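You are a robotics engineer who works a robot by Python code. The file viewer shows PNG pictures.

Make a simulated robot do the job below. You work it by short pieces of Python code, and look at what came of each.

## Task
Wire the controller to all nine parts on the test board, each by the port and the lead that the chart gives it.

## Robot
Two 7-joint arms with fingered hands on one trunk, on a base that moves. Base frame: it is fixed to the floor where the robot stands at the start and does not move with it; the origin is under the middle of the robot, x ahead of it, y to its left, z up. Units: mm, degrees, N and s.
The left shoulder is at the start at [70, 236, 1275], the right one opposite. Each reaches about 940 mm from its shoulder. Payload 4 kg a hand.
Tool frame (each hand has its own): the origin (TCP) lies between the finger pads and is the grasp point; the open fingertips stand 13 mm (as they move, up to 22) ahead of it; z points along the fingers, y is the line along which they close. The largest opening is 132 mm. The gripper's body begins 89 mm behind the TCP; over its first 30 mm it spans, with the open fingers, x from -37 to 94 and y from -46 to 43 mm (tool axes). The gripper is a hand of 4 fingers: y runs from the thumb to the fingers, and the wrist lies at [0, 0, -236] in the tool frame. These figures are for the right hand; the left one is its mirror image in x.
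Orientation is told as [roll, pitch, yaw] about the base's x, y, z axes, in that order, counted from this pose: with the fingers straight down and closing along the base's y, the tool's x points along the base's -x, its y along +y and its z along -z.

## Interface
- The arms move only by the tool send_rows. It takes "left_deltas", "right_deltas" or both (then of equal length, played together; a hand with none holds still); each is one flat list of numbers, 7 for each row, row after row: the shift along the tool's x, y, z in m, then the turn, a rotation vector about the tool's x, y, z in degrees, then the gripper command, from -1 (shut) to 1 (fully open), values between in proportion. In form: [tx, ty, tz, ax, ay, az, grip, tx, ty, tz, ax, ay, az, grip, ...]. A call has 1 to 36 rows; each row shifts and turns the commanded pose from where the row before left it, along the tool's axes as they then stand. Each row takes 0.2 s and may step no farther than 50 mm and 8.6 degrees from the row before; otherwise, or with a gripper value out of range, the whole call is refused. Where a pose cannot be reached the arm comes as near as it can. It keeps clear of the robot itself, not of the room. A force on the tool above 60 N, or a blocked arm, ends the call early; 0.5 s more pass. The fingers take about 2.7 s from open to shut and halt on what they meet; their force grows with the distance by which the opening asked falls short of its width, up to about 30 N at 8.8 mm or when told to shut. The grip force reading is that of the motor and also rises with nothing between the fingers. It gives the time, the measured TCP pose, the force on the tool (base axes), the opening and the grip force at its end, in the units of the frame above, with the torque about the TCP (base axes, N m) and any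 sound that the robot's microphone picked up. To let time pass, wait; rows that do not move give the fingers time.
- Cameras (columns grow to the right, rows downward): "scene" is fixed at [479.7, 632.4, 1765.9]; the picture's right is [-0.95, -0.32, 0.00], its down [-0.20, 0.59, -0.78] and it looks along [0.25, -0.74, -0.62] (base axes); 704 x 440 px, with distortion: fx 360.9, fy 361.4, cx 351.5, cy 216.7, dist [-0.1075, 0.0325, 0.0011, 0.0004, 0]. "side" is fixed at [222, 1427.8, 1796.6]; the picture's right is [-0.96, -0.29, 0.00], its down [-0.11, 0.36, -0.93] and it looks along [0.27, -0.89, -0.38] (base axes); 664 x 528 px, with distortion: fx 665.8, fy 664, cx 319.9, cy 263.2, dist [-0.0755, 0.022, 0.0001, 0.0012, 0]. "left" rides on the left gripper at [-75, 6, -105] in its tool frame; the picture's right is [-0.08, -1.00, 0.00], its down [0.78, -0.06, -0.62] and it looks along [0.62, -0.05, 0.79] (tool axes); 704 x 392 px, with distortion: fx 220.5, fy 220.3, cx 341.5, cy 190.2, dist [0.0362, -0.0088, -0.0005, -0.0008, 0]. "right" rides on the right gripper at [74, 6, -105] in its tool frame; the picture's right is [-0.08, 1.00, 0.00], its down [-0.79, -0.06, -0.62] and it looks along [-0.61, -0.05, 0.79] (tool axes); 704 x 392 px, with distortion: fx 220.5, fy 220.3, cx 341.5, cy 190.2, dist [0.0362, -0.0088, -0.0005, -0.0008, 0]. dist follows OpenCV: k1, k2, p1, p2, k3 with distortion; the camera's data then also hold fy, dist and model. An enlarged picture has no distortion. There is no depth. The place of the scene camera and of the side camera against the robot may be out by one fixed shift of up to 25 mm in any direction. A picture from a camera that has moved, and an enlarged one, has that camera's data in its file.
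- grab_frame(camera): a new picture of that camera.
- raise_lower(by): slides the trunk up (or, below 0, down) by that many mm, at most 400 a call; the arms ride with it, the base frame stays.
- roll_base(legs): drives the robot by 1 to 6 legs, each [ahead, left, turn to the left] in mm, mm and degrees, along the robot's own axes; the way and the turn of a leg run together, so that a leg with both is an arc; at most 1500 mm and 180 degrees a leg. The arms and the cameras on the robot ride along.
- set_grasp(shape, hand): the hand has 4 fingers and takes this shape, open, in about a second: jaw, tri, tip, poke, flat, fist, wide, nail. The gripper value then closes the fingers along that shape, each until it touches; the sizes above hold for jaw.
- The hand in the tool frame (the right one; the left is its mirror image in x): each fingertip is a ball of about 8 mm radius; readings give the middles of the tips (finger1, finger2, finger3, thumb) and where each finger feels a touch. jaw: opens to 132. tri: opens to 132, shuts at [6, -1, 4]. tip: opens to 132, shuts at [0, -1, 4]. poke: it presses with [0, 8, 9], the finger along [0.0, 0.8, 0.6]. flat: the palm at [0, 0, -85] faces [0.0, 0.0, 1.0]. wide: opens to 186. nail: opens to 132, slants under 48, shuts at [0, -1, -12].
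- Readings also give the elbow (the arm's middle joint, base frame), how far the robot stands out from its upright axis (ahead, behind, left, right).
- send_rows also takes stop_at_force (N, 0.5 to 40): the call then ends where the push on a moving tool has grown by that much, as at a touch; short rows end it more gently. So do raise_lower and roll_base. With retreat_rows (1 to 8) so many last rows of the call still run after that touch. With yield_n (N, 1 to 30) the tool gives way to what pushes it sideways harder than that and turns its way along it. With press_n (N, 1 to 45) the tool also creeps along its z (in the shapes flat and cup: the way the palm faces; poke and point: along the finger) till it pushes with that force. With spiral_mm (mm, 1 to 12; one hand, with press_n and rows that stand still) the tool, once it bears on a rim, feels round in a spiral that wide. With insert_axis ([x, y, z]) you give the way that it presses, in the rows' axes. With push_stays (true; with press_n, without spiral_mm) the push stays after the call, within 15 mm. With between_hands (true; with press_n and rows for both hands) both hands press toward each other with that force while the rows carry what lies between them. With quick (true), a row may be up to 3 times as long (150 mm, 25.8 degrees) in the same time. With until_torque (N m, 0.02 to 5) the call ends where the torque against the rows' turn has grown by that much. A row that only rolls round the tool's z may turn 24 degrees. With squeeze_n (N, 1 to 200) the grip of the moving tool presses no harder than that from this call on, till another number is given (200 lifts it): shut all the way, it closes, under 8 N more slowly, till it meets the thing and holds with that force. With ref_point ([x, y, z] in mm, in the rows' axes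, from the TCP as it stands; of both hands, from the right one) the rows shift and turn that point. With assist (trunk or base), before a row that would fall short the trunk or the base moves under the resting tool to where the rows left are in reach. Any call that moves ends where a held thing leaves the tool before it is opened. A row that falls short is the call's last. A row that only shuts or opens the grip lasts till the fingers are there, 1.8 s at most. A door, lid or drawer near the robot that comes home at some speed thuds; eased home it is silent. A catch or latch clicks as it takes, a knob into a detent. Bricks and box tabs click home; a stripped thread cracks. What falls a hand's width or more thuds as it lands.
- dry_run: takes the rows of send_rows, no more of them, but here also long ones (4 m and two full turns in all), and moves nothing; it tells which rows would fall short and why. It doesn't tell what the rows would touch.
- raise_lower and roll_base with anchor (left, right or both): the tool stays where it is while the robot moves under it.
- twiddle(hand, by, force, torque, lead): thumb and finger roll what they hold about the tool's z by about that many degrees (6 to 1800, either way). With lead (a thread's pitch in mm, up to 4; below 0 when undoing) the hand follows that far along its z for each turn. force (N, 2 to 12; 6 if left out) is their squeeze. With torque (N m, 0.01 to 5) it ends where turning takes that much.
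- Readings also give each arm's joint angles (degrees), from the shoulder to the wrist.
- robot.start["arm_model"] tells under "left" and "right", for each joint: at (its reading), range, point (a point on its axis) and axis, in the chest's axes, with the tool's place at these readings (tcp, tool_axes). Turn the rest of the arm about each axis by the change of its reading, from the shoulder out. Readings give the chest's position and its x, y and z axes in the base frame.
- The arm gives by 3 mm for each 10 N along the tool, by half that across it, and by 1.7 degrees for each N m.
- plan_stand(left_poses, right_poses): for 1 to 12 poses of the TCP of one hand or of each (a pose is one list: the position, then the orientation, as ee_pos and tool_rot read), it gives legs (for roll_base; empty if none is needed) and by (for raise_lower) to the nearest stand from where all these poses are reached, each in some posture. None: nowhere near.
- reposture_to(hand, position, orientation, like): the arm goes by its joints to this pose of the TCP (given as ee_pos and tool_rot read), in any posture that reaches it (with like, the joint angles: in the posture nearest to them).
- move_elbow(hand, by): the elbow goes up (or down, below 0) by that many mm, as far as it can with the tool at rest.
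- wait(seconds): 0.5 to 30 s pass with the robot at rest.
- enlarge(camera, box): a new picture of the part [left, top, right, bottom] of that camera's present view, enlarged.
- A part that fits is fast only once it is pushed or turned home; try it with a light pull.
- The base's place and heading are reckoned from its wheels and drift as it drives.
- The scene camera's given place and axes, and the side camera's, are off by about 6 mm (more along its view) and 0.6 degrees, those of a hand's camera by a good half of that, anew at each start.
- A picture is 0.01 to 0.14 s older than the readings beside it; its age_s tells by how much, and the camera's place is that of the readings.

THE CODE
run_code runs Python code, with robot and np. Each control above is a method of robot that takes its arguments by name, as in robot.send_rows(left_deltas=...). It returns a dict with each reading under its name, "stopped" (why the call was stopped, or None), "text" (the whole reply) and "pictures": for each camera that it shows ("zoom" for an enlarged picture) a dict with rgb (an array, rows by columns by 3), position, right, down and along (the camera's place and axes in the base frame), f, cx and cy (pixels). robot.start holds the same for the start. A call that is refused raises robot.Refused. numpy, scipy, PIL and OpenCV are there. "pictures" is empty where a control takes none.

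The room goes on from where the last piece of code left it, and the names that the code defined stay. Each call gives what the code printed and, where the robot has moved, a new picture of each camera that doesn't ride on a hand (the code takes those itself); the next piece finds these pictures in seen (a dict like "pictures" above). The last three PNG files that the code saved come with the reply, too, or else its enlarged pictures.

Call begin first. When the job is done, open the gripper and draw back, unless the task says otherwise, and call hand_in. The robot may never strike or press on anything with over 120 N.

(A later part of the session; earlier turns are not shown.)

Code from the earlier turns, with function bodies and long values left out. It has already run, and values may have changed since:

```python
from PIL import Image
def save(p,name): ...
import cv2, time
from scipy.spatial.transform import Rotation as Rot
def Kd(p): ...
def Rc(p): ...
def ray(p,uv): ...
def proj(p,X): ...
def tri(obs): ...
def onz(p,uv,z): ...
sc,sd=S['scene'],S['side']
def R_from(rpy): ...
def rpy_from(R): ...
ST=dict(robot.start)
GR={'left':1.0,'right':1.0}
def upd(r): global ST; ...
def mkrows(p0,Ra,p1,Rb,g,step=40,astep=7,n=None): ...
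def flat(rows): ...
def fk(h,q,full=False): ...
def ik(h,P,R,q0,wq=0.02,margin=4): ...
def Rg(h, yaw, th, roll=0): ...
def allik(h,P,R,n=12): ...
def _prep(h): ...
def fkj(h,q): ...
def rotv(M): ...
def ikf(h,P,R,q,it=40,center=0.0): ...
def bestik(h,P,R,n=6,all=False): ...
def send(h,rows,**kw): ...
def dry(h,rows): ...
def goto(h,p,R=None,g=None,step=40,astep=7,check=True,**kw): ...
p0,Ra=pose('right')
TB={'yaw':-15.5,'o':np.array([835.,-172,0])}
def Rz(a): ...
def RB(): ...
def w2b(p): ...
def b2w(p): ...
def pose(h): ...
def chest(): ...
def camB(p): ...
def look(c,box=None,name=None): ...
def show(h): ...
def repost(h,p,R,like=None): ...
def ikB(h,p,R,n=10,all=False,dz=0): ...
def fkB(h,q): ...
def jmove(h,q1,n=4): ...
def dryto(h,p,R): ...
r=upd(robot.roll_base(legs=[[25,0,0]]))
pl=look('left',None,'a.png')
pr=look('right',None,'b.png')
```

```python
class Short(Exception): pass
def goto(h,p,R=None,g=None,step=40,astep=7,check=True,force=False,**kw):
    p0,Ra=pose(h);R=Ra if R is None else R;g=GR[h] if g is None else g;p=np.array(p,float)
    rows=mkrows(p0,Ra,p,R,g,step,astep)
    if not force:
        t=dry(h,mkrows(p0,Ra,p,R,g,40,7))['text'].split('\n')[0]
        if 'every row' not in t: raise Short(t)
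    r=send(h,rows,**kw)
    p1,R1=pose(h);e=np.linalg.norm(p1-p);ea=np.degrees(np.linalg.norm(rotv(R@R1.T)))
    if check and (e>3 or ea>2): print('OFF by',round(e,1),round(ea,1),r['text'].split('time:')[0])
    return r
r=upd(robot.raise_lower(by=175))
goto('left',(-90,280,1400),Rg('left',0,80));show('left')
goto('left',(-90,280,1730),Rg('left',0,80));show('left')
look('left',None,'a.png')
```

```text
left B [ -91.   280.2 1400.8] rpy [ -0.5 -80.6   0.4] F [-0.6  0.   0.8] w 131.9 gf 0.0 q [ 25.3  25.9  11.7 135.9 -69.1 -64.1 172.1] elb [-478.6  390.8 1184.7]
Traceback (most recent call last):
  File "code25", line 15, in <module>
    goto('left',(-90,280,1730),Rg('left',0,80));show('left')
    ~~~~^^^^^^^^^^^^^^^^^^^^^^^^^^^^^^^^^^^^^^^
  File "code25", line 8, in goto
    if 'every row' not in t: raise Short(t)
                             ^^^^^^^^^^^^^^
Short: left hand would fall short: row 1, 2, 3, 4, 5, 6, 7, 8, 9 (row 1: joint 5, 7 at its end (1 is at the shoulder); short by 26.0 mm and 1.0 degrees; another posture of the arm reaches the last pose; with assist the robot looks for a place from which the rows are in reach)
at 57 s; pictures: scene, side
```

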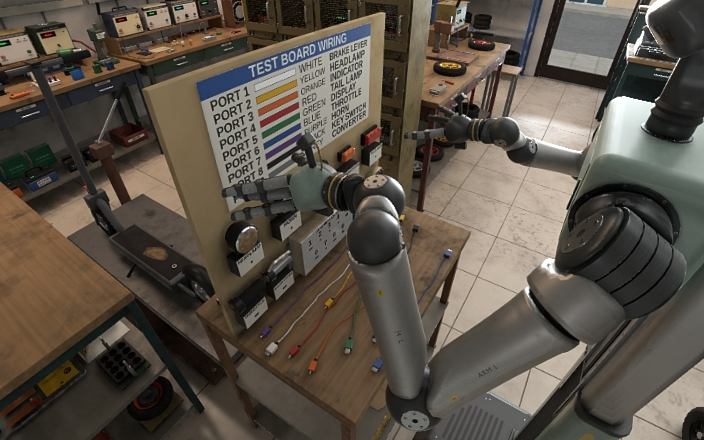

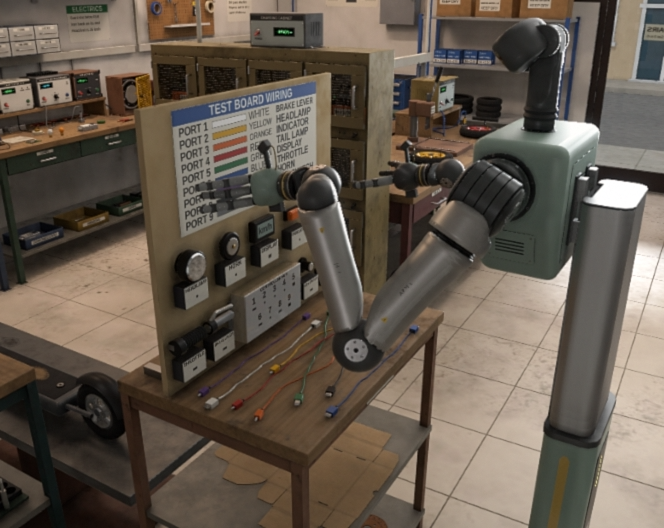

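```python
def qnow(h): return np.array(ST[h+'_joint angles'],float)
def ikfrom(h,p,R,q,center=15,it=60):
    c,A=chest();return ikf(h,A.T@(np.array(p,float)-c),A.T@R,q,it=it,center=center)
p,R=pose('left');q,e,m=ikfrom('left',p,R,qnow('left'));print(q,e,m)
print(ikB('left',p,R,all=True))
print(ikB('left',(-90,280,1730),R,all=True))
```

```text
[ 25.9  16.8  16.5 135.1 -72.  -65.8 164.3] 0.00220189070337595 7.743944988158091
[(np.float64(7.744101949362175), array([ 25.9,  16.8,  16.5, 135.1, -72. , -65.8, 164.3])), (np.float64(7.743661920041291), array([ 25.9,  16.8,  16.5, 135.1, -72. , -65.8, 164.3])), (np.float64(7.739685703490977), array([ 25.9,  16.8,  16.5, 135.1, -72. , -65.8, 164.3])), (np.float64(7.42028575673524), array([  99.6,   77.7,  -95.6,  136.6,  -24.9,  -56.2, -157.7])), (np.float64(7.405425820318925), array([ 105.6,   77.4, -102.2,  136.6,  -24. ,  -56.1, -157. ])), (np.float64(7.396955995421905), array([ 109.1,   77.2, -106. ,  136.6,  -23.4,  -56. , -156.6])), (np.float64(7.254436566076066), array([ -27.2,  118.9,   20.8,  136.7,   -9. ,  -55. , -145.6])), (np.float64(0.019085320042677267), array([ 147.6,  -22.2,  147. ,  136. ,   48.5,  -59.8, -101.3]))]
[(np.float64(15.543736384297745), array([  -8.8,  131.5,   52.8,  107.8,  -54.6,  -10.2, -124.1])), (np.float64(15.176078327776224), array([  -8.1,  131.8,   51.8,  107.9,  -54. ,   -9.9, -123.8])), (np.float64(5.701191246359983), array([  78.9,    0.2,    7. ,  111. ,    0.9, -109.3,   82.2])), (np.float64(4.767893136877731), array([  79.3,    8.8,   -3.8,  110.3,   25.6, -110.2,   69.9]))]
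at 57 s; pictures: none, as the robot has not moved
```

```python
print('other table corner',w2b(tri([(sc,(135,293)),(sd,(37,372))])[0]))
Rl=Rot.from_euler('x',-45,degrees=True).as_matrix()@Rg('left',0,80)
print(Rl@np.array([.62,-.05,.79]), Rl@np.array([-75,6,-105]))
for P in [(-90,580,1230),(170,580,1200),(200,560,1220)]:
    print(ikB('left',P,Rl))
print(dryto('left',(-90,580,1230),Rl))
```

```text
other table corner [517.7 430.8 833.6]
[ 0.7 -0.6 -0.5] [-90.4  69.4  60.9]
(np.float64(39.12663653832439), array([  -2.5,   93.9,  -38.6,   92.3,   34.3,    5.2, -132.9]))
(-1, None)
(-1, None)
every row is in reach
at 57 s; pictures: scene, side
```

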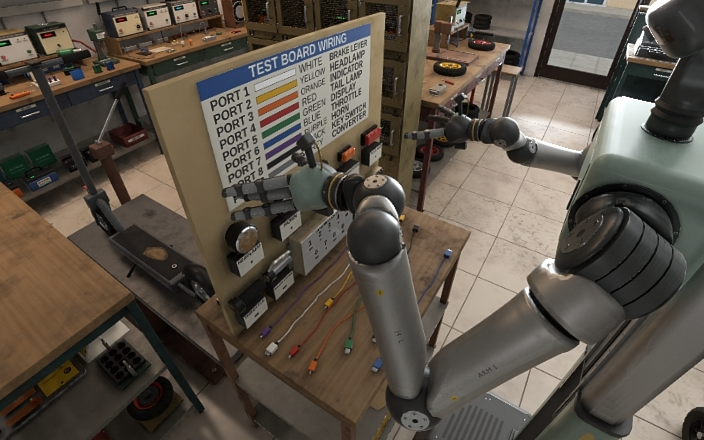

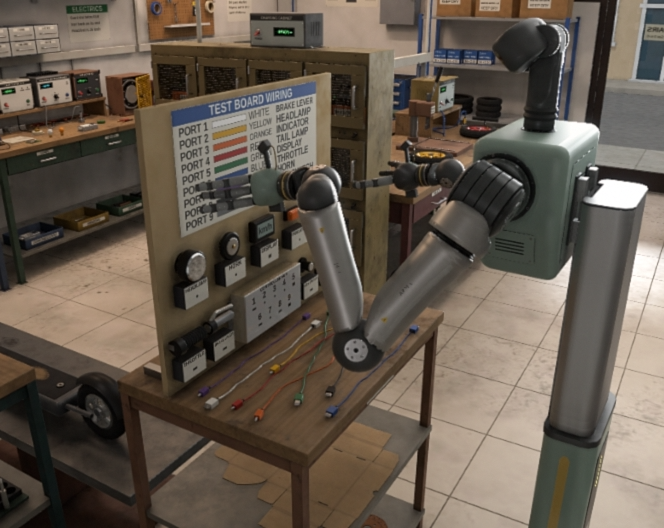

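```python
Rl=Rot.from_euler('x',-45,degrees=True).as_matrix()@Rg('left',0,70)
goto('left',(-90,560,1340),Rl);show('left')
p=look('left',None,'a.png')
for P in [(150,540,1340),(180,530,1340),(200,520,1340)]:
    print(dryto('left',P,Rl))
```

```text
Traceback (most recent call last):
  File "code28", line 3, in <module>
    goto('left',(-90,560,1340),Rl);show('left')
    ~~~~^^^^^^^^^^^^^^^^^^^^^^^^^^
  File "code25", line 8, in goto
    if 'every row' not in t: raise Short(t)
                             ^^^^^^^^^^^^^^
Short: left hand would fall short: row 2, 3, 4, 5, 6, 7, 8 (row 2: joint 5, 7 at its end (1 is at the shoulder); short by 23.0 mm and 4.0 degrees; another posture of the arm reaches the last pose; with assist the robot looks for a place from which the rows are in reach)
at 57 s; pictures: scene, side
```

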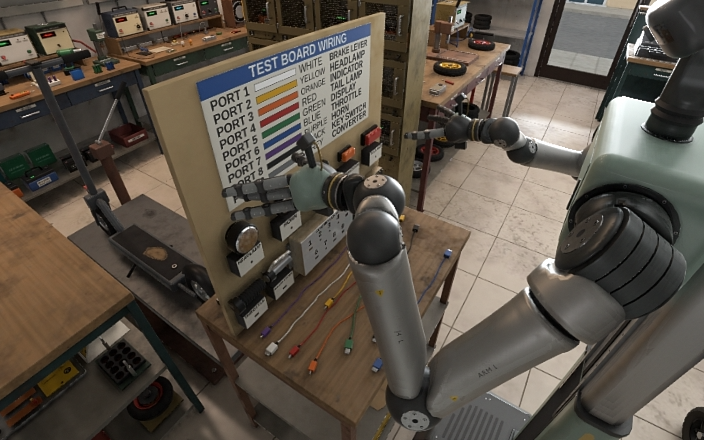

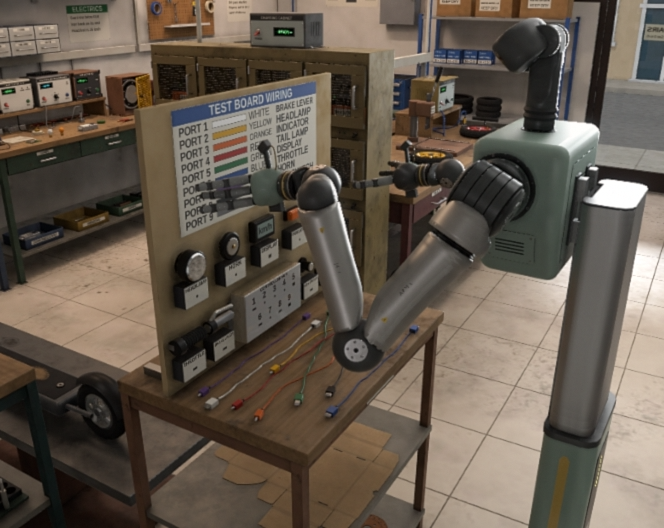

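```python
Rl=Rot.from_euler('x',-45,degrees=True).as_matrix()@Rg('left',0,80)
goto('left',(-90,580,1230),Rl);show('left')
p=look('left',None,'a.png')
Rl2=Rot.from_euler('x',-35,degrees=True).as_matrix()@Rg('left',0,80)
for P in [(150,540,1300),(180,530,1300),(200,520,1330),(215,520,1330)]:
    print(dryto('left',P,Rl2))
```

```text
OFF by 4.5 0.6 
left B [ -94.3  579.7 1231.1] rpy [-79.3 -44.2  75.6] F [-0.7 -0.2 -0.4] w 131.9 gf 0.1 q [  9.1  28.2  50.4  89.4 -64.2 -11.  164.4] elb [-571.4  414.4 1161.2]
every row is in reach
every row is in reach
every row is in reach
every row is in reach
at 60 s; pictures: scene, side, a.png
```

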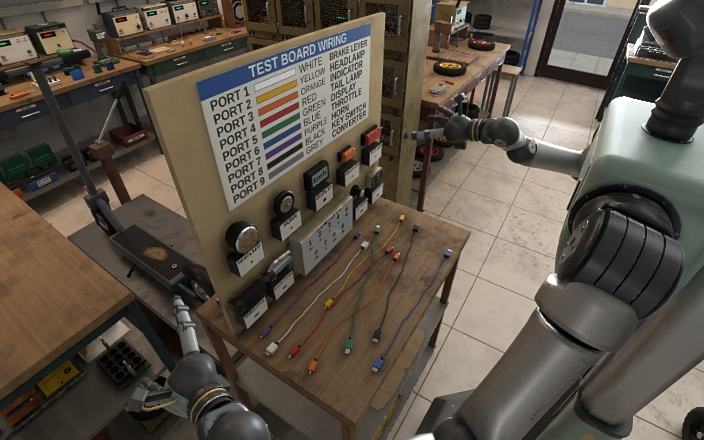

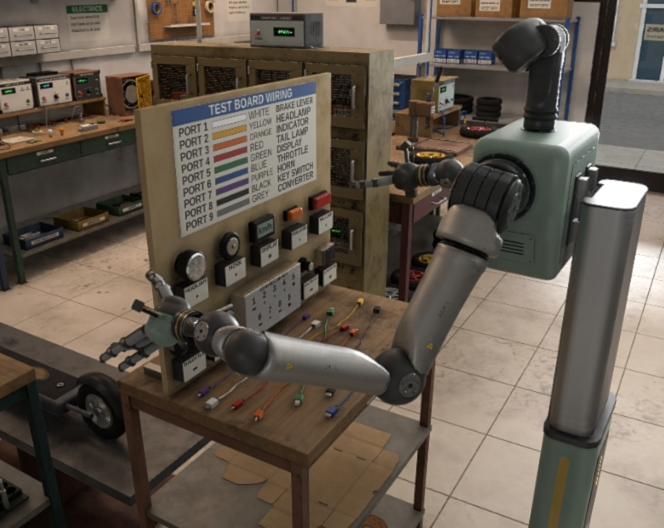

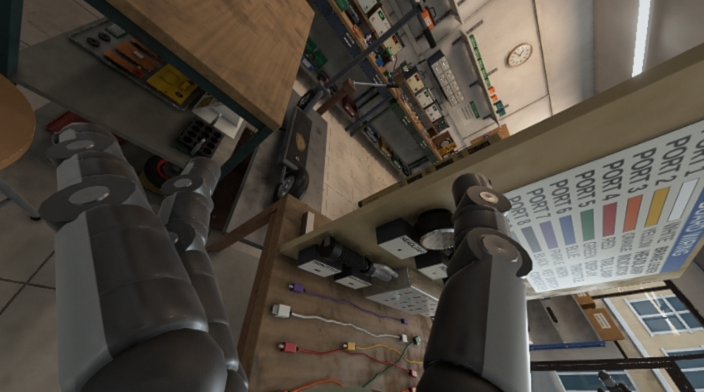

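```python
e=onz(p,(280,250),886);print(e)
if e[1]<415:
    goto('left',(-90,545,1320),Rl2)
    goto('left',(210,535,1330),Rl2,step=25);show('left')
    p=look('left',None,'a.png')
    uv=proj(p,[140,0,886]);print(uv,p['position'])
    look('left',[uv[0]-150,uv[1]-85,uv[0]+150,uv[1]+85],'b.png')
```

```text
[ 41.9 393.4 886. ]
OFF by 4.8 0.4 
left B [ 212.8  538.7 1331. ] rpy [-75.9 -53.7  73.1] F [0.1 0.2 0.5] w 131.9 gf 0.0 q [ 75.8  26.   49.7  10.8 -28.1 -28.6  85.8] elb [-340.8  403.8 1394.7]
[392.3 385.7] [ 122.1  594.8 1402.5]
Traceback (most recent call last):
  File "code30", line 8, in <module>
    look('left',[uv[0]-150,uv[1]-85,uv[0]+150,uv[1]+85],'b.png')
    ~~~~^^^^^^^^^^^^^^^^^^^^^^^^^^^^^^^^^^^^^^^^^^^^^^^^^^^^^^^^
  File "code13", line 16, in look
    else: p=robot.enlarge(camera=c,box=[int(round(b)) for b in box])['pictures']['zoom']
            ~~~~~~~~~~~~~^^^^^^^^^^^^^^^^^^^^^^^^^^^^^^^^^^^^^^^^^^^
Refused: 471 is not a number from 0 to 392
at 65 s; pictures: scene, side, a.png
```

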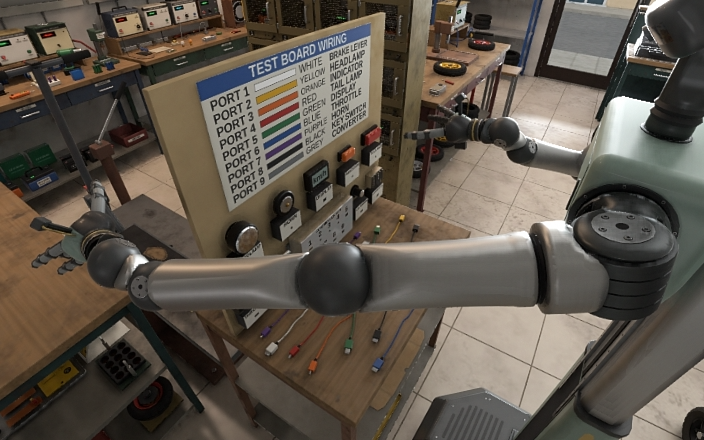

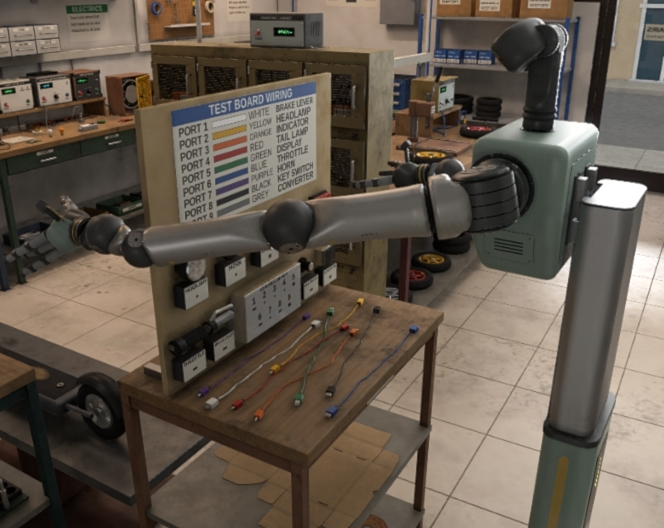

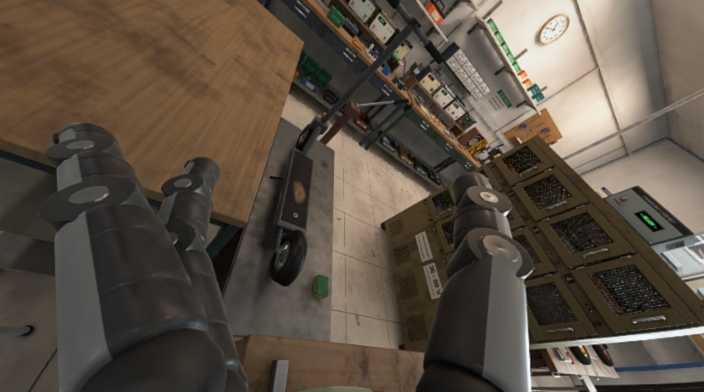

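```python
def box_at(p,X,w=60):
    uv=proj(p,X);h=w*392/704
    u=np.clip(uv[0],w,704-w);v=np.clip(uv[1],h,392-h)
    return [u-w,v-h,u+w,v+h]
Rl3=Rot.from_euler('x',-35,degrees=True).as_matrix()@Rg('left',0,55)
goto('left',(165,505,1255),Rl3,step=20,astep=5);show('left')
p=look('left',None,'a.png')
look('left',box_at(p,[140,0,886],140),'b.png');
```

```text
left B [ 165.2  504.6 1253. ] rpy [-51.  -42.3  39.6] F [0.3 0.2 0. ] w 131.9 gf 0.0 q [ 75.1  25.2  56.3  14.7 -20.6 -58.5  76.3] elb [-341.4  406.7 1392.1]
at 67 s; pictures: scene, side, a.png, b.png
```

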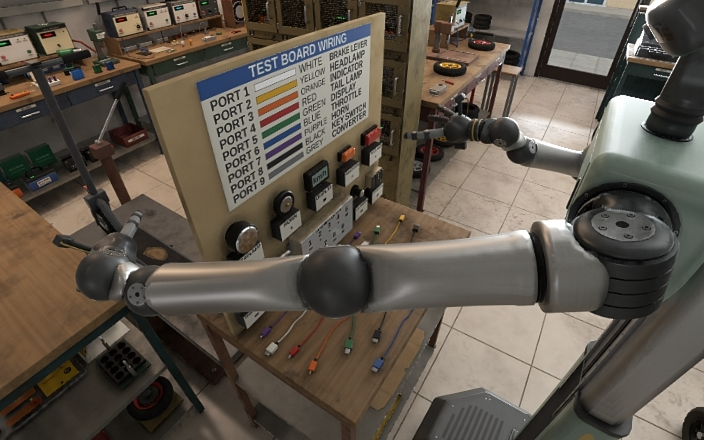

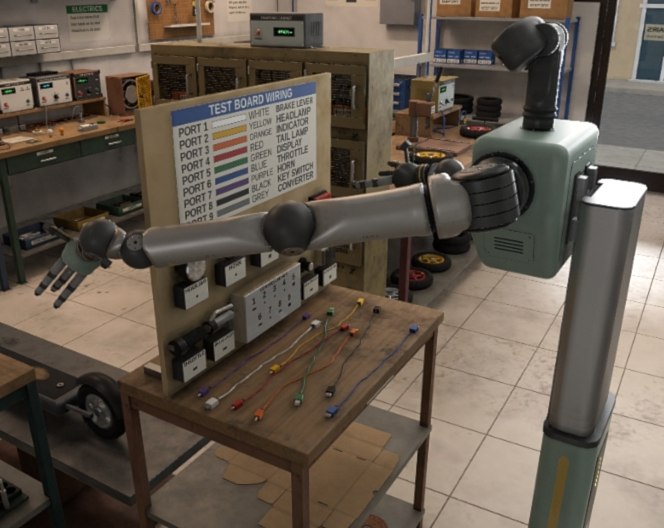

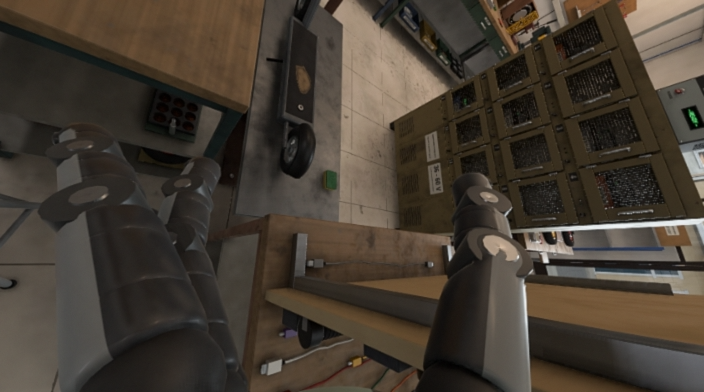

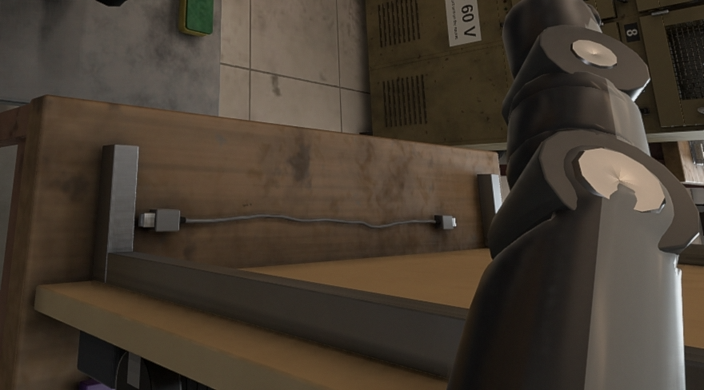

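```python
pz=look('left',box_at(p,[140,0,886],140));pBack=p
for n,uv,z in [('greyL',(167,219),896),('greyLtip',(140,220),892),('greyR',(444,220),896),('mid',(300,221),888),('footL end l',(114,146),905),('footL end r',(139,146),905),('foot-post',(134,252),905),('footR',(493,175),905),('tableBL',(46,97),886),('tableBR',(498,152),886),('boardBL',(40,288),886),('boardBLf',(35,308),886)]:
    print(n,onz(pz,uv,z))
look('left',box_at(p,onz(pz,(167,219),896),58),'a.png')
look('left',[430,190,704,392],'b.png');
```

```text
greyL [108.5 282.2 896. ]
greyLtip [106.9 308.3 892. ]
greyR [ 117.6 -183.5  896. ]
mid [110.1  99.3 888. ]
footL end l [167.8 348.1 905. ]
footL end r [170.2 323.4 905. ]
foot-post [ 81.3 319.2 905. ]
footR [ 188.6 -319.2  905. ]
tableBL [204.2 406.9 886. ]
tableBR [ 231.2 -382.4  886. ]
boardBL [ 53.8 390.3 886. ]
boardBLf [ 39.6 392.2 886. ]
at 67 s; pictures: a.png, b.png
```

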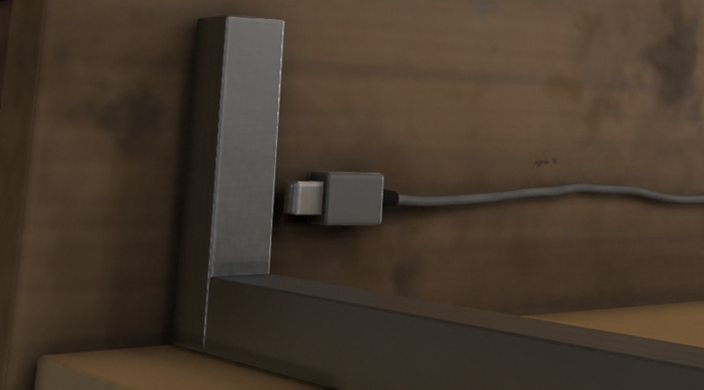

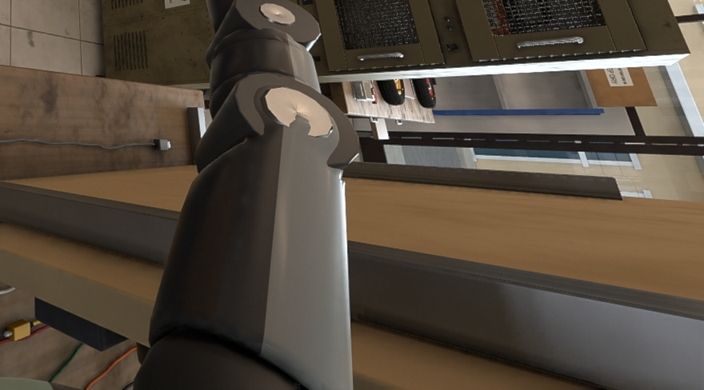

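```python
goto('left',(165,560,1270),Rl3,step=20,astep=5)
Ra=Rg('left',20,45)
print(dryto('left',(60,640,1200),Ra))
goto('left',(0,600,1250),Rl3,step=30)
goto('left',(-60,640,1200),Rg('left',20,45));show('left')
pA=look('left',None,'a.png')
goto('left',(-380,800,1200),Rg('left',70,45));show('left')
pB=look('left',None,'b.png')
```

```text
Traceback (most recent call last):
  File "code33", line 2, in <module>
    goto('left',(165,560,1270),Rl3,step=20,astep=5)
    ~~~~^^^^^^^^^^^^^^^^^^^^^^^^^^^^^^^^^^^^^^^^^^^
  File "code25", line 8, in goto
    if 'every row' not in t: raise Short(t)
                             ^^^^^^^^^^^^^^
Short: left hand would fall short: row 1, 2 (row 1: the arm is stretched; short by 17.0 mm and 0.0 degrees; no clear posture reaches the last pose from here; it does with the base 100.0 mm ahead and 0.0 to the left; it does with the tool turned by [10.0, -11.0, 26.0] degrees about the base axes; with assist the robot looks for a place from which the rows are in reach)
at 67 s; pictures: scene, side
```

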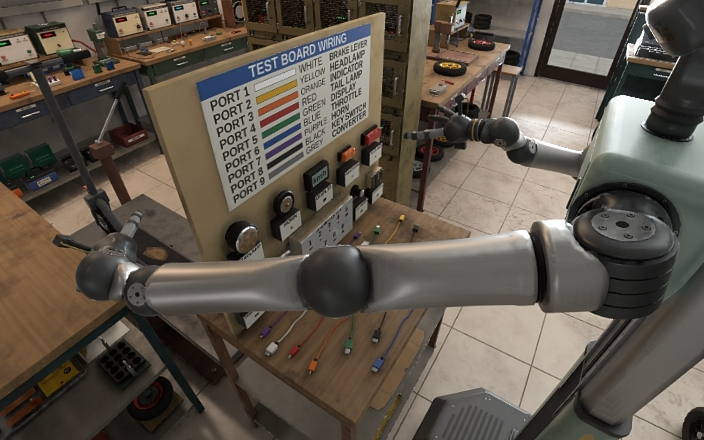

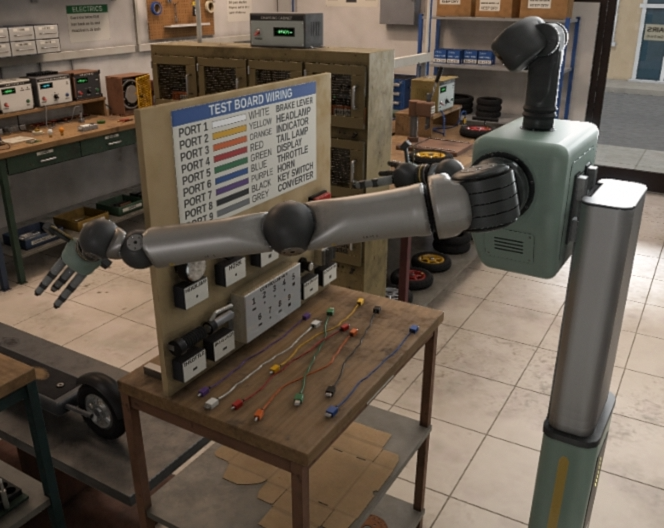

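```python
goto('left',(130,550,1265),Rl3,step=20,astep=5)
goto('left',(0,590,1250),Rl3,step=30)
goto('left',(-60,640,1200),Rg('left',20,55));show('left')
pA=look('left',None,'a.png')
goto('left',(-380,800,1200),Rg('left',70,55));show('left')
pB=look('left',None,'b.png')
```

```text
left B [ -58.4  637.9 1199.4] rpy [  0.  -54.8  20.3] F [-0.1 -0.9  0.8] w 131.9 gf 0.1 q [ 33.6  12.3  52.6  90.3 -38.1 -70.8  92.6] elb [-436.3  331.8 1182.6]
OFF by 3.1 0.6 
left B [-381.8  802.4 1199.2] rpy [ -0.8 -55.2  70.4] F [ 0.4 -0.9  0.7] w 131.9 gf 0.0 q [ -2.9  21.3  60.  112.3  -3.4 -75.1 109.2] elb [-639.   384.4 1134.7]
at 75 s; pictures: scene, side, a.png, b.png
```

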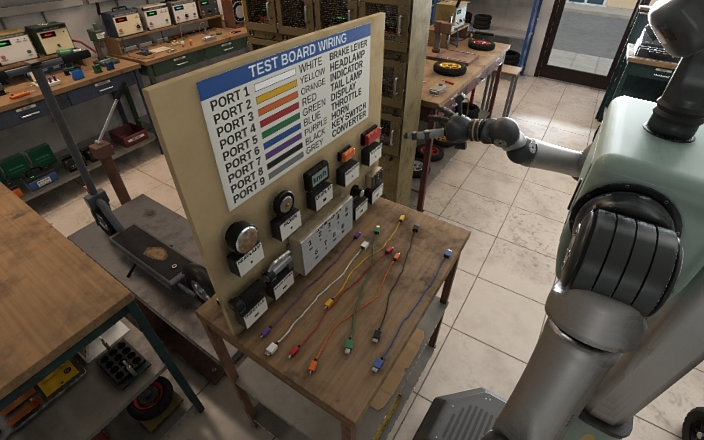

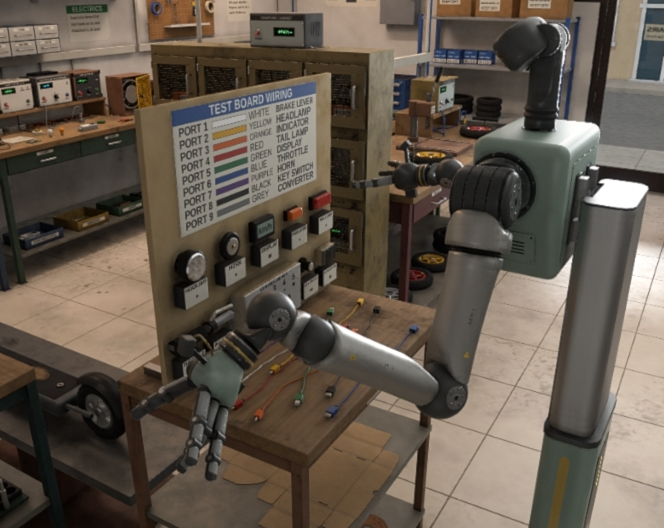

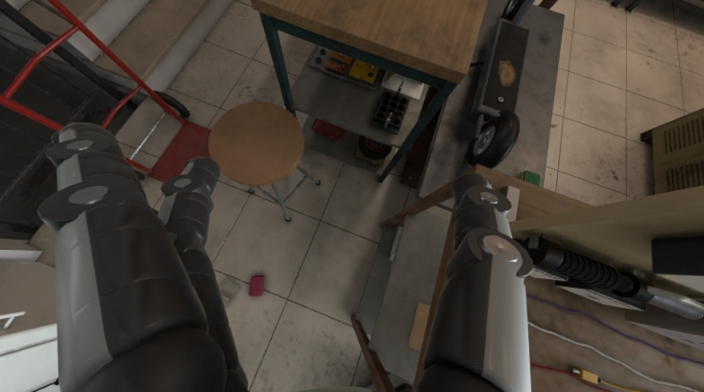

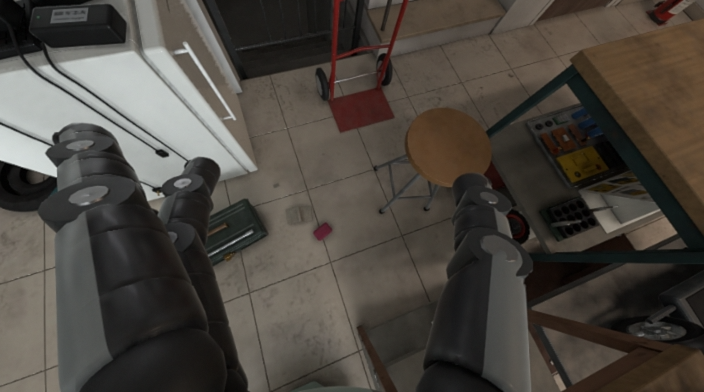

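```python
from PIL import ImageDraw
def ortho(p,z,u0,u1,v0,v1,s):
    # top view: rows = u falling, columns = v falling; s mm per pixel
    us=np.arange(u1,u0,-s);vs=np.arange(v1,v0,-s)
    U,V=np.meshgrid(us,vs,indexing='ij');X=np.stack([U,V,np.full_like(U,z,dtype=float)],-1).reshape(-1,3).astype(float)
    Xc=(X-p['position'])@Rc(p);K,d=Kd(p)
    x=Xc[:,0]/Xc[:,2];y=Xc[:,1]/Xc[:,2];r2=x*x+y*y;k=1+d[0]*r2+d[1]*r2*r2
    xd=x*k+2*d[2]*x*y+d[3]*(r2+2*x*x);yd=y*k+d[2]*(r2+2*y*y)+2*d[3]*x*y
    mx=(K[0,0]*xd+K[0,2]);my=(K[1,1]*yd+K[1,2]);bad=(Xc[:,2]<=0)|(r2>4);mx[bad]=-10
    return cv2.remap(np.ascontiguousarray(p['rgb']).astype(np.uint8),mx.reshape(U.shape).astype(np.float32),my.reshape(U.shape).astype(np.float32),cv2.INTER_CUBIC)
def grid(im,u0,u1,v0,v1,s,g):
    I=Image.fromarray(im);D=ImageDraw.Draw(I,'RGBA')
    for u in np.arange(np.ceil(u0/g)*g,u1,g): y=(u1-u)/s;D.line([0,y,I.width,y],fill=(0,255,255,70));D.text((2,y),str(int(u)),fill=(255,255,0))
    for v in np.arange(np.ceil(v0/g)*g,v1,g): x=(v1-v)/s;D.line([x,0,x,I.height],fill=(0,255,255,70));D.text((x+2,2),str(int(v)),fill=(255,255,0))
    return I
b=(-1100,800,-100,1800,2.5)
grid(ortho(pA,0,*b),*b,200).save('a.png');grid(ortho(pB,0,*b),*b,200).save('b.png')
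print('stool',*tri([(pA,(257,143)),(pB,(448,146))]));print('pink',*tri([(pA,(257,285)),(pB,(322,231))]));print('grey',*tri([(pA,(229,290)),(pB,(300,214))]))
```

```text
stool [ 154.9 1012.7  595.3] [3.0, 3.0]
pink [-377.7  911.9   14. ] [2.4, 2.4]
grey [-480.6 1068.3  -97.3] [0.6, 0.6]
at 75 s; pictures: a.png, b.png
```

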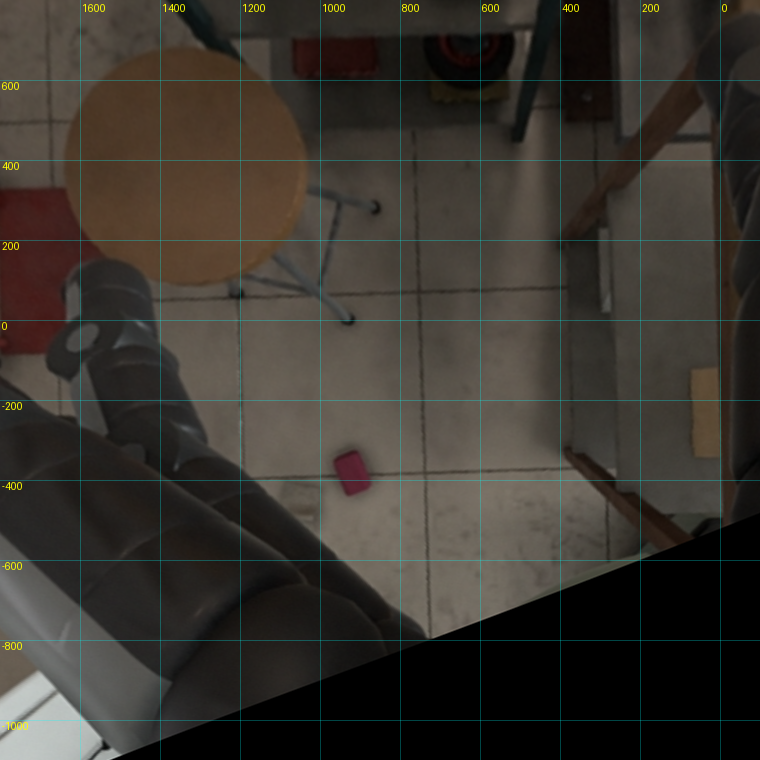

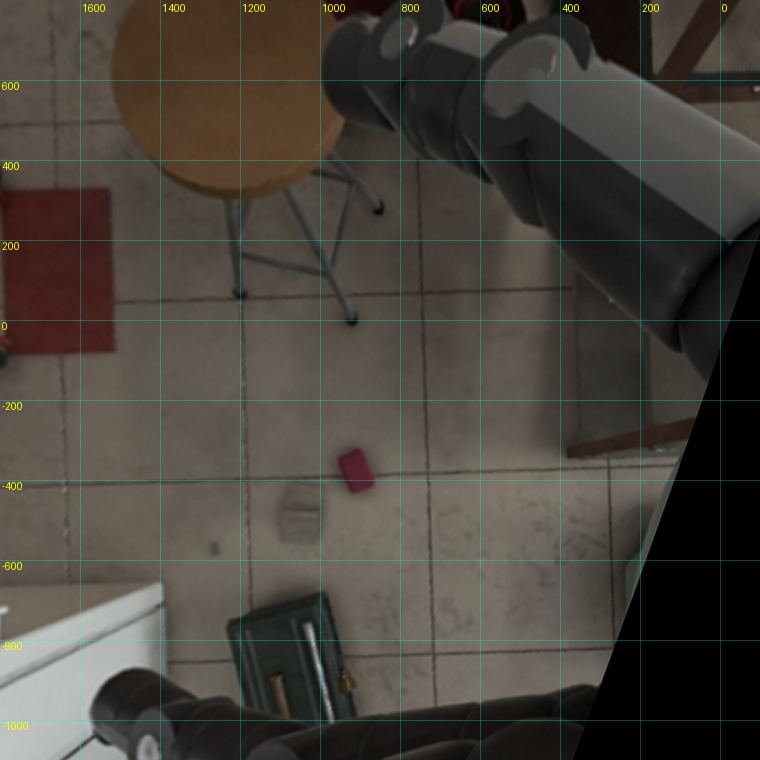

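```python
goto('left',(-150,400,1200),Rg('left',10,60));show('left')
show('right')
goto('right',(-60,-600,1200),Rg('right',-15,60));show('right')
pA=look('right',None,'c.png')
goto('right',(-330,-800,1200),Rg('right',-60,55));show('right')
pB=look('right')
b=(-1100,800,-1800,100,2.5)
grid(ortho(pA,0,*b),*b,200).save('a.png');grid(ortho(pB,0,*b),*b,200).save('b.png')
```

```text
OFF by 3.4 0.5 
left B [-146.8  398.9 1199.2] rpy [ -0.4 -59.6  10.6] F [ 0.2 -0.6 -0.3] w 131.9 gf 0.0 q [  5.8   8.1  36.4 130.1 -72.1 -64.2 149.1] elb [-577.7  297.8 1112.2]
right B [-147.5 -258.3 1304.1] rpy [ -0.2  78.3 179.6] F [-0.2  0.8 -0.1] w 131.7 gf 0.2 q [  1.8  48.9 -21.6 144.1  23.8 -60.9 120.4] elb [-605.2 -491.9 1214. ]
right B [ -59.3 -599.7 1202.6] rpy [  0.4  60.4 165.4] F [0.5 0.  0.7] w 131.7 gf 0.1 q [  5.6  48.8  20.1  96.8 -43.3 -38.1 153.4] elb [-589.9 -507.6 1231.1]
right B [-329.1 -800.4 1198.7] rpy [  0.7  54.5 120.5] F [ 0.5  0.2 -0.2] w 131.7 gf 0.0 q [ -5.4  30.5  60.8 107.  -43.3 -69.6 145. ] elb [-650.2 -439.5 1164.3]
at 84 s; pictures: scene, side, c.png, a.png, b.png
```

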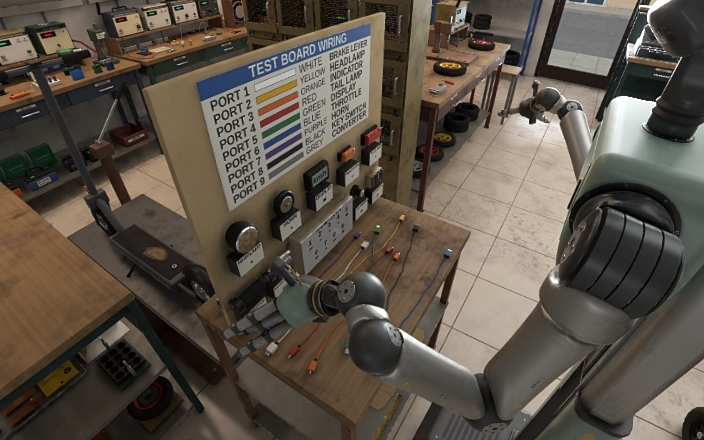

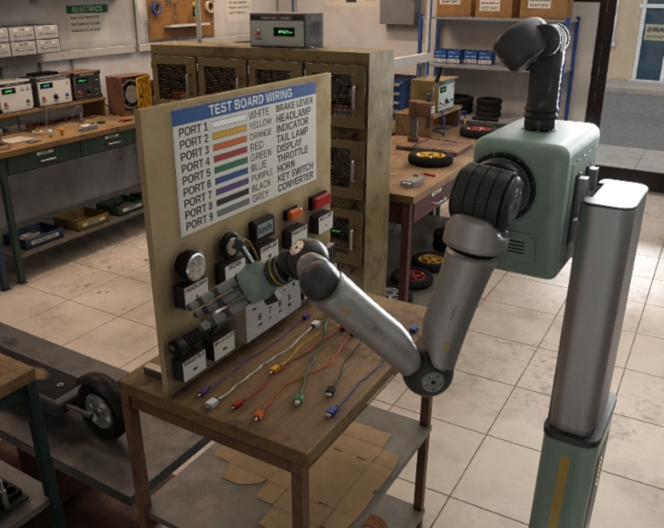

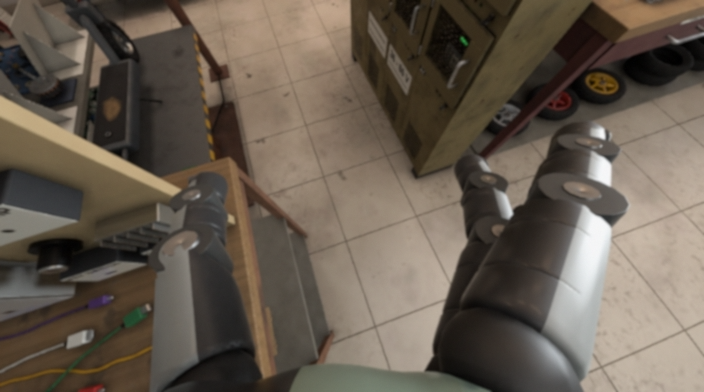

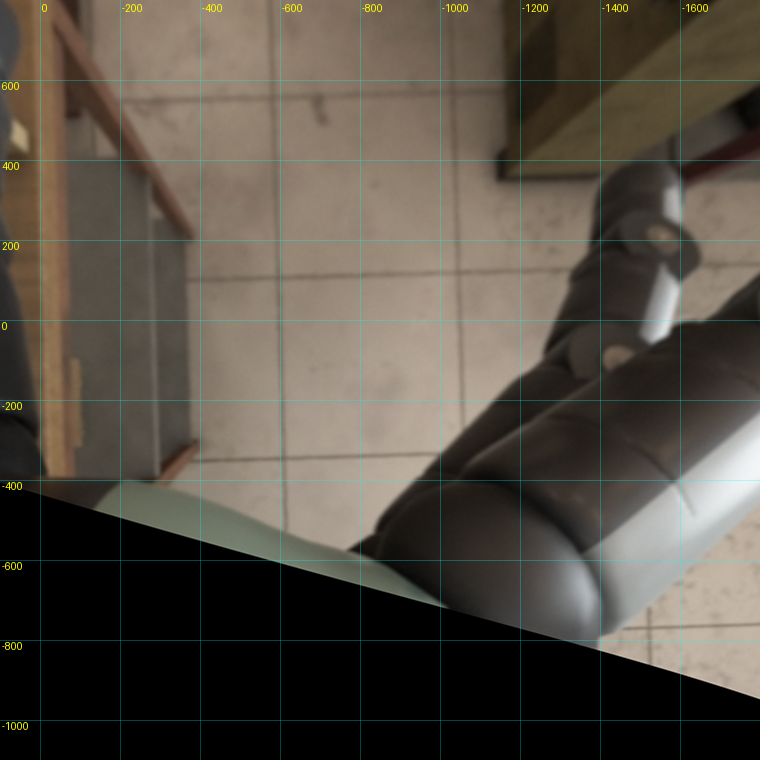

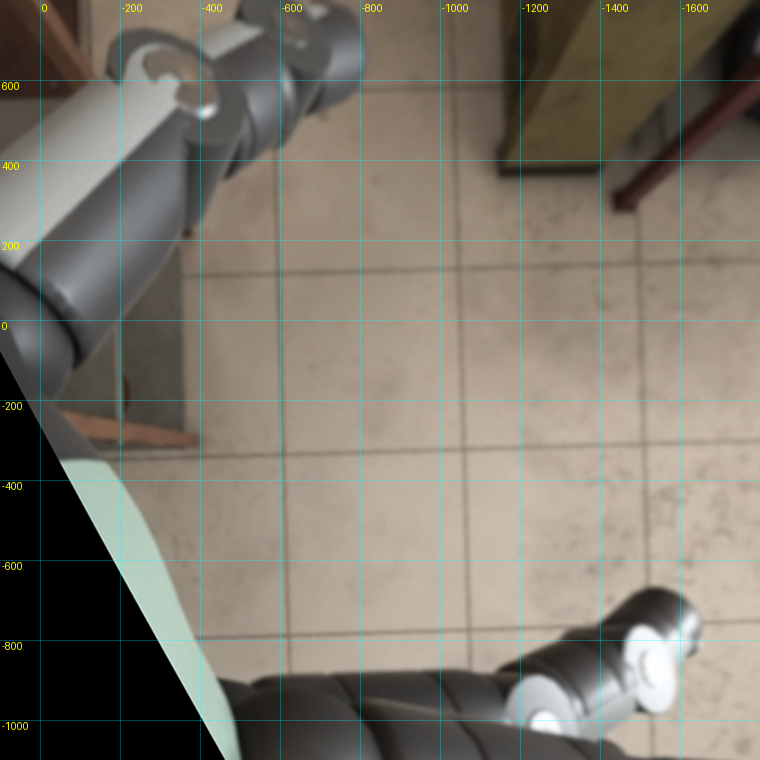

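```python
goto('right',(-150,-430,1200),Rg('right',-10,60))
upd(robot.set_grasp(shape='tip',hand='right'))
r=upd(robot.raise_lower(by=-60))
goto('left',(-70,60,1010),Rg('left',0,85));show('left')
p=look('left',None,'a.png')
def orthoF(p,u,v0,v1,z0,z1,s):
    vs=np.arange(v1,v0,-s);zs=np.arange(z1,z0,-s)
    Z,V=np.meshgrid(zs,vs,indexing='ij');X=np.stack([np.full_like(Z,u,dtype=float),V,Z],-1)
    return sample(p,X)
def pj(p,X):
    Xc=(X.reshape(-1,3)-p['position'])@Rc(p);K,d=Kd(p)
    x=Xc[:,0]/Xc[:,2];y=Xc[:,1]/Xc[:,2];r2=x*x+y*y;k=1+d[0]*r2+d[1]*r2*r2
    xd=x*k+2*d[2]*x*y+d[3]*(r2+2*x*x);yd=y*k+d[2]*(r2+2*y*y)+2*d[3]*x*y
    mx=(K[0,0]*xd+K[0,2]);my=(K[1,1]*yd+K[1,2]);bad=(Xc[:,2]<=0)|(r2>6);mx[bad]=-1000
    return np.stack([mx,my],-1).reshape(X.shape[:-1]+(2,))
def sample(p,X):
    m=pj(p,X).astype(np.float32)
    return cv2.remap(np.ascontiguousarray(p['rgb']).astype(np.uint8),m[...,0],m[...,1],cv2.INTER_CUBIC)
z=look('left',box_at(p,[0,47,1015],58),'b.png');print({k:v for k,v in z.items() if k not in('rgb','w')},z['rgb'].shape)
z=look('left',box_at(p,[0,47,960],58),'c.png')
```

```text
OFF by 3.0 0.4 
left B [ -72.1   59.8 1007.8] rpy [  4.1 -84.9  -4.2] F [-0.1  0.4 -0.9] w 131.9 gf 0.0 q [ -5.7  -7.2 -24.1  95.5  24.2  -4.2  80.3] elb [-645.3  178.6 1047.7]
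{'position': array([-170.1,   65.7, 1091.1]), 'right': array([ 0. , -1. ,  0.1]), 'down': array([-0.7, -0.1, -0.7]), 'along': array([ 0.7, -0. , -0.7]), 'f': 1338.5, 'cx': 246.4, 'cy': 645.4, 'age_s': 0.038, 'cam': 'left', 'tool': (array([ -72.1,   59.8, 1007.8]), array([[-0.1,  0. ,  1. ],
       [ 0. ,  1. , -0. ],
       [-1. ,  0. , -0.1]]))} (390, 704, 3)
at 93 s; pictures: scene, side, a.png, b.png, c.png
```

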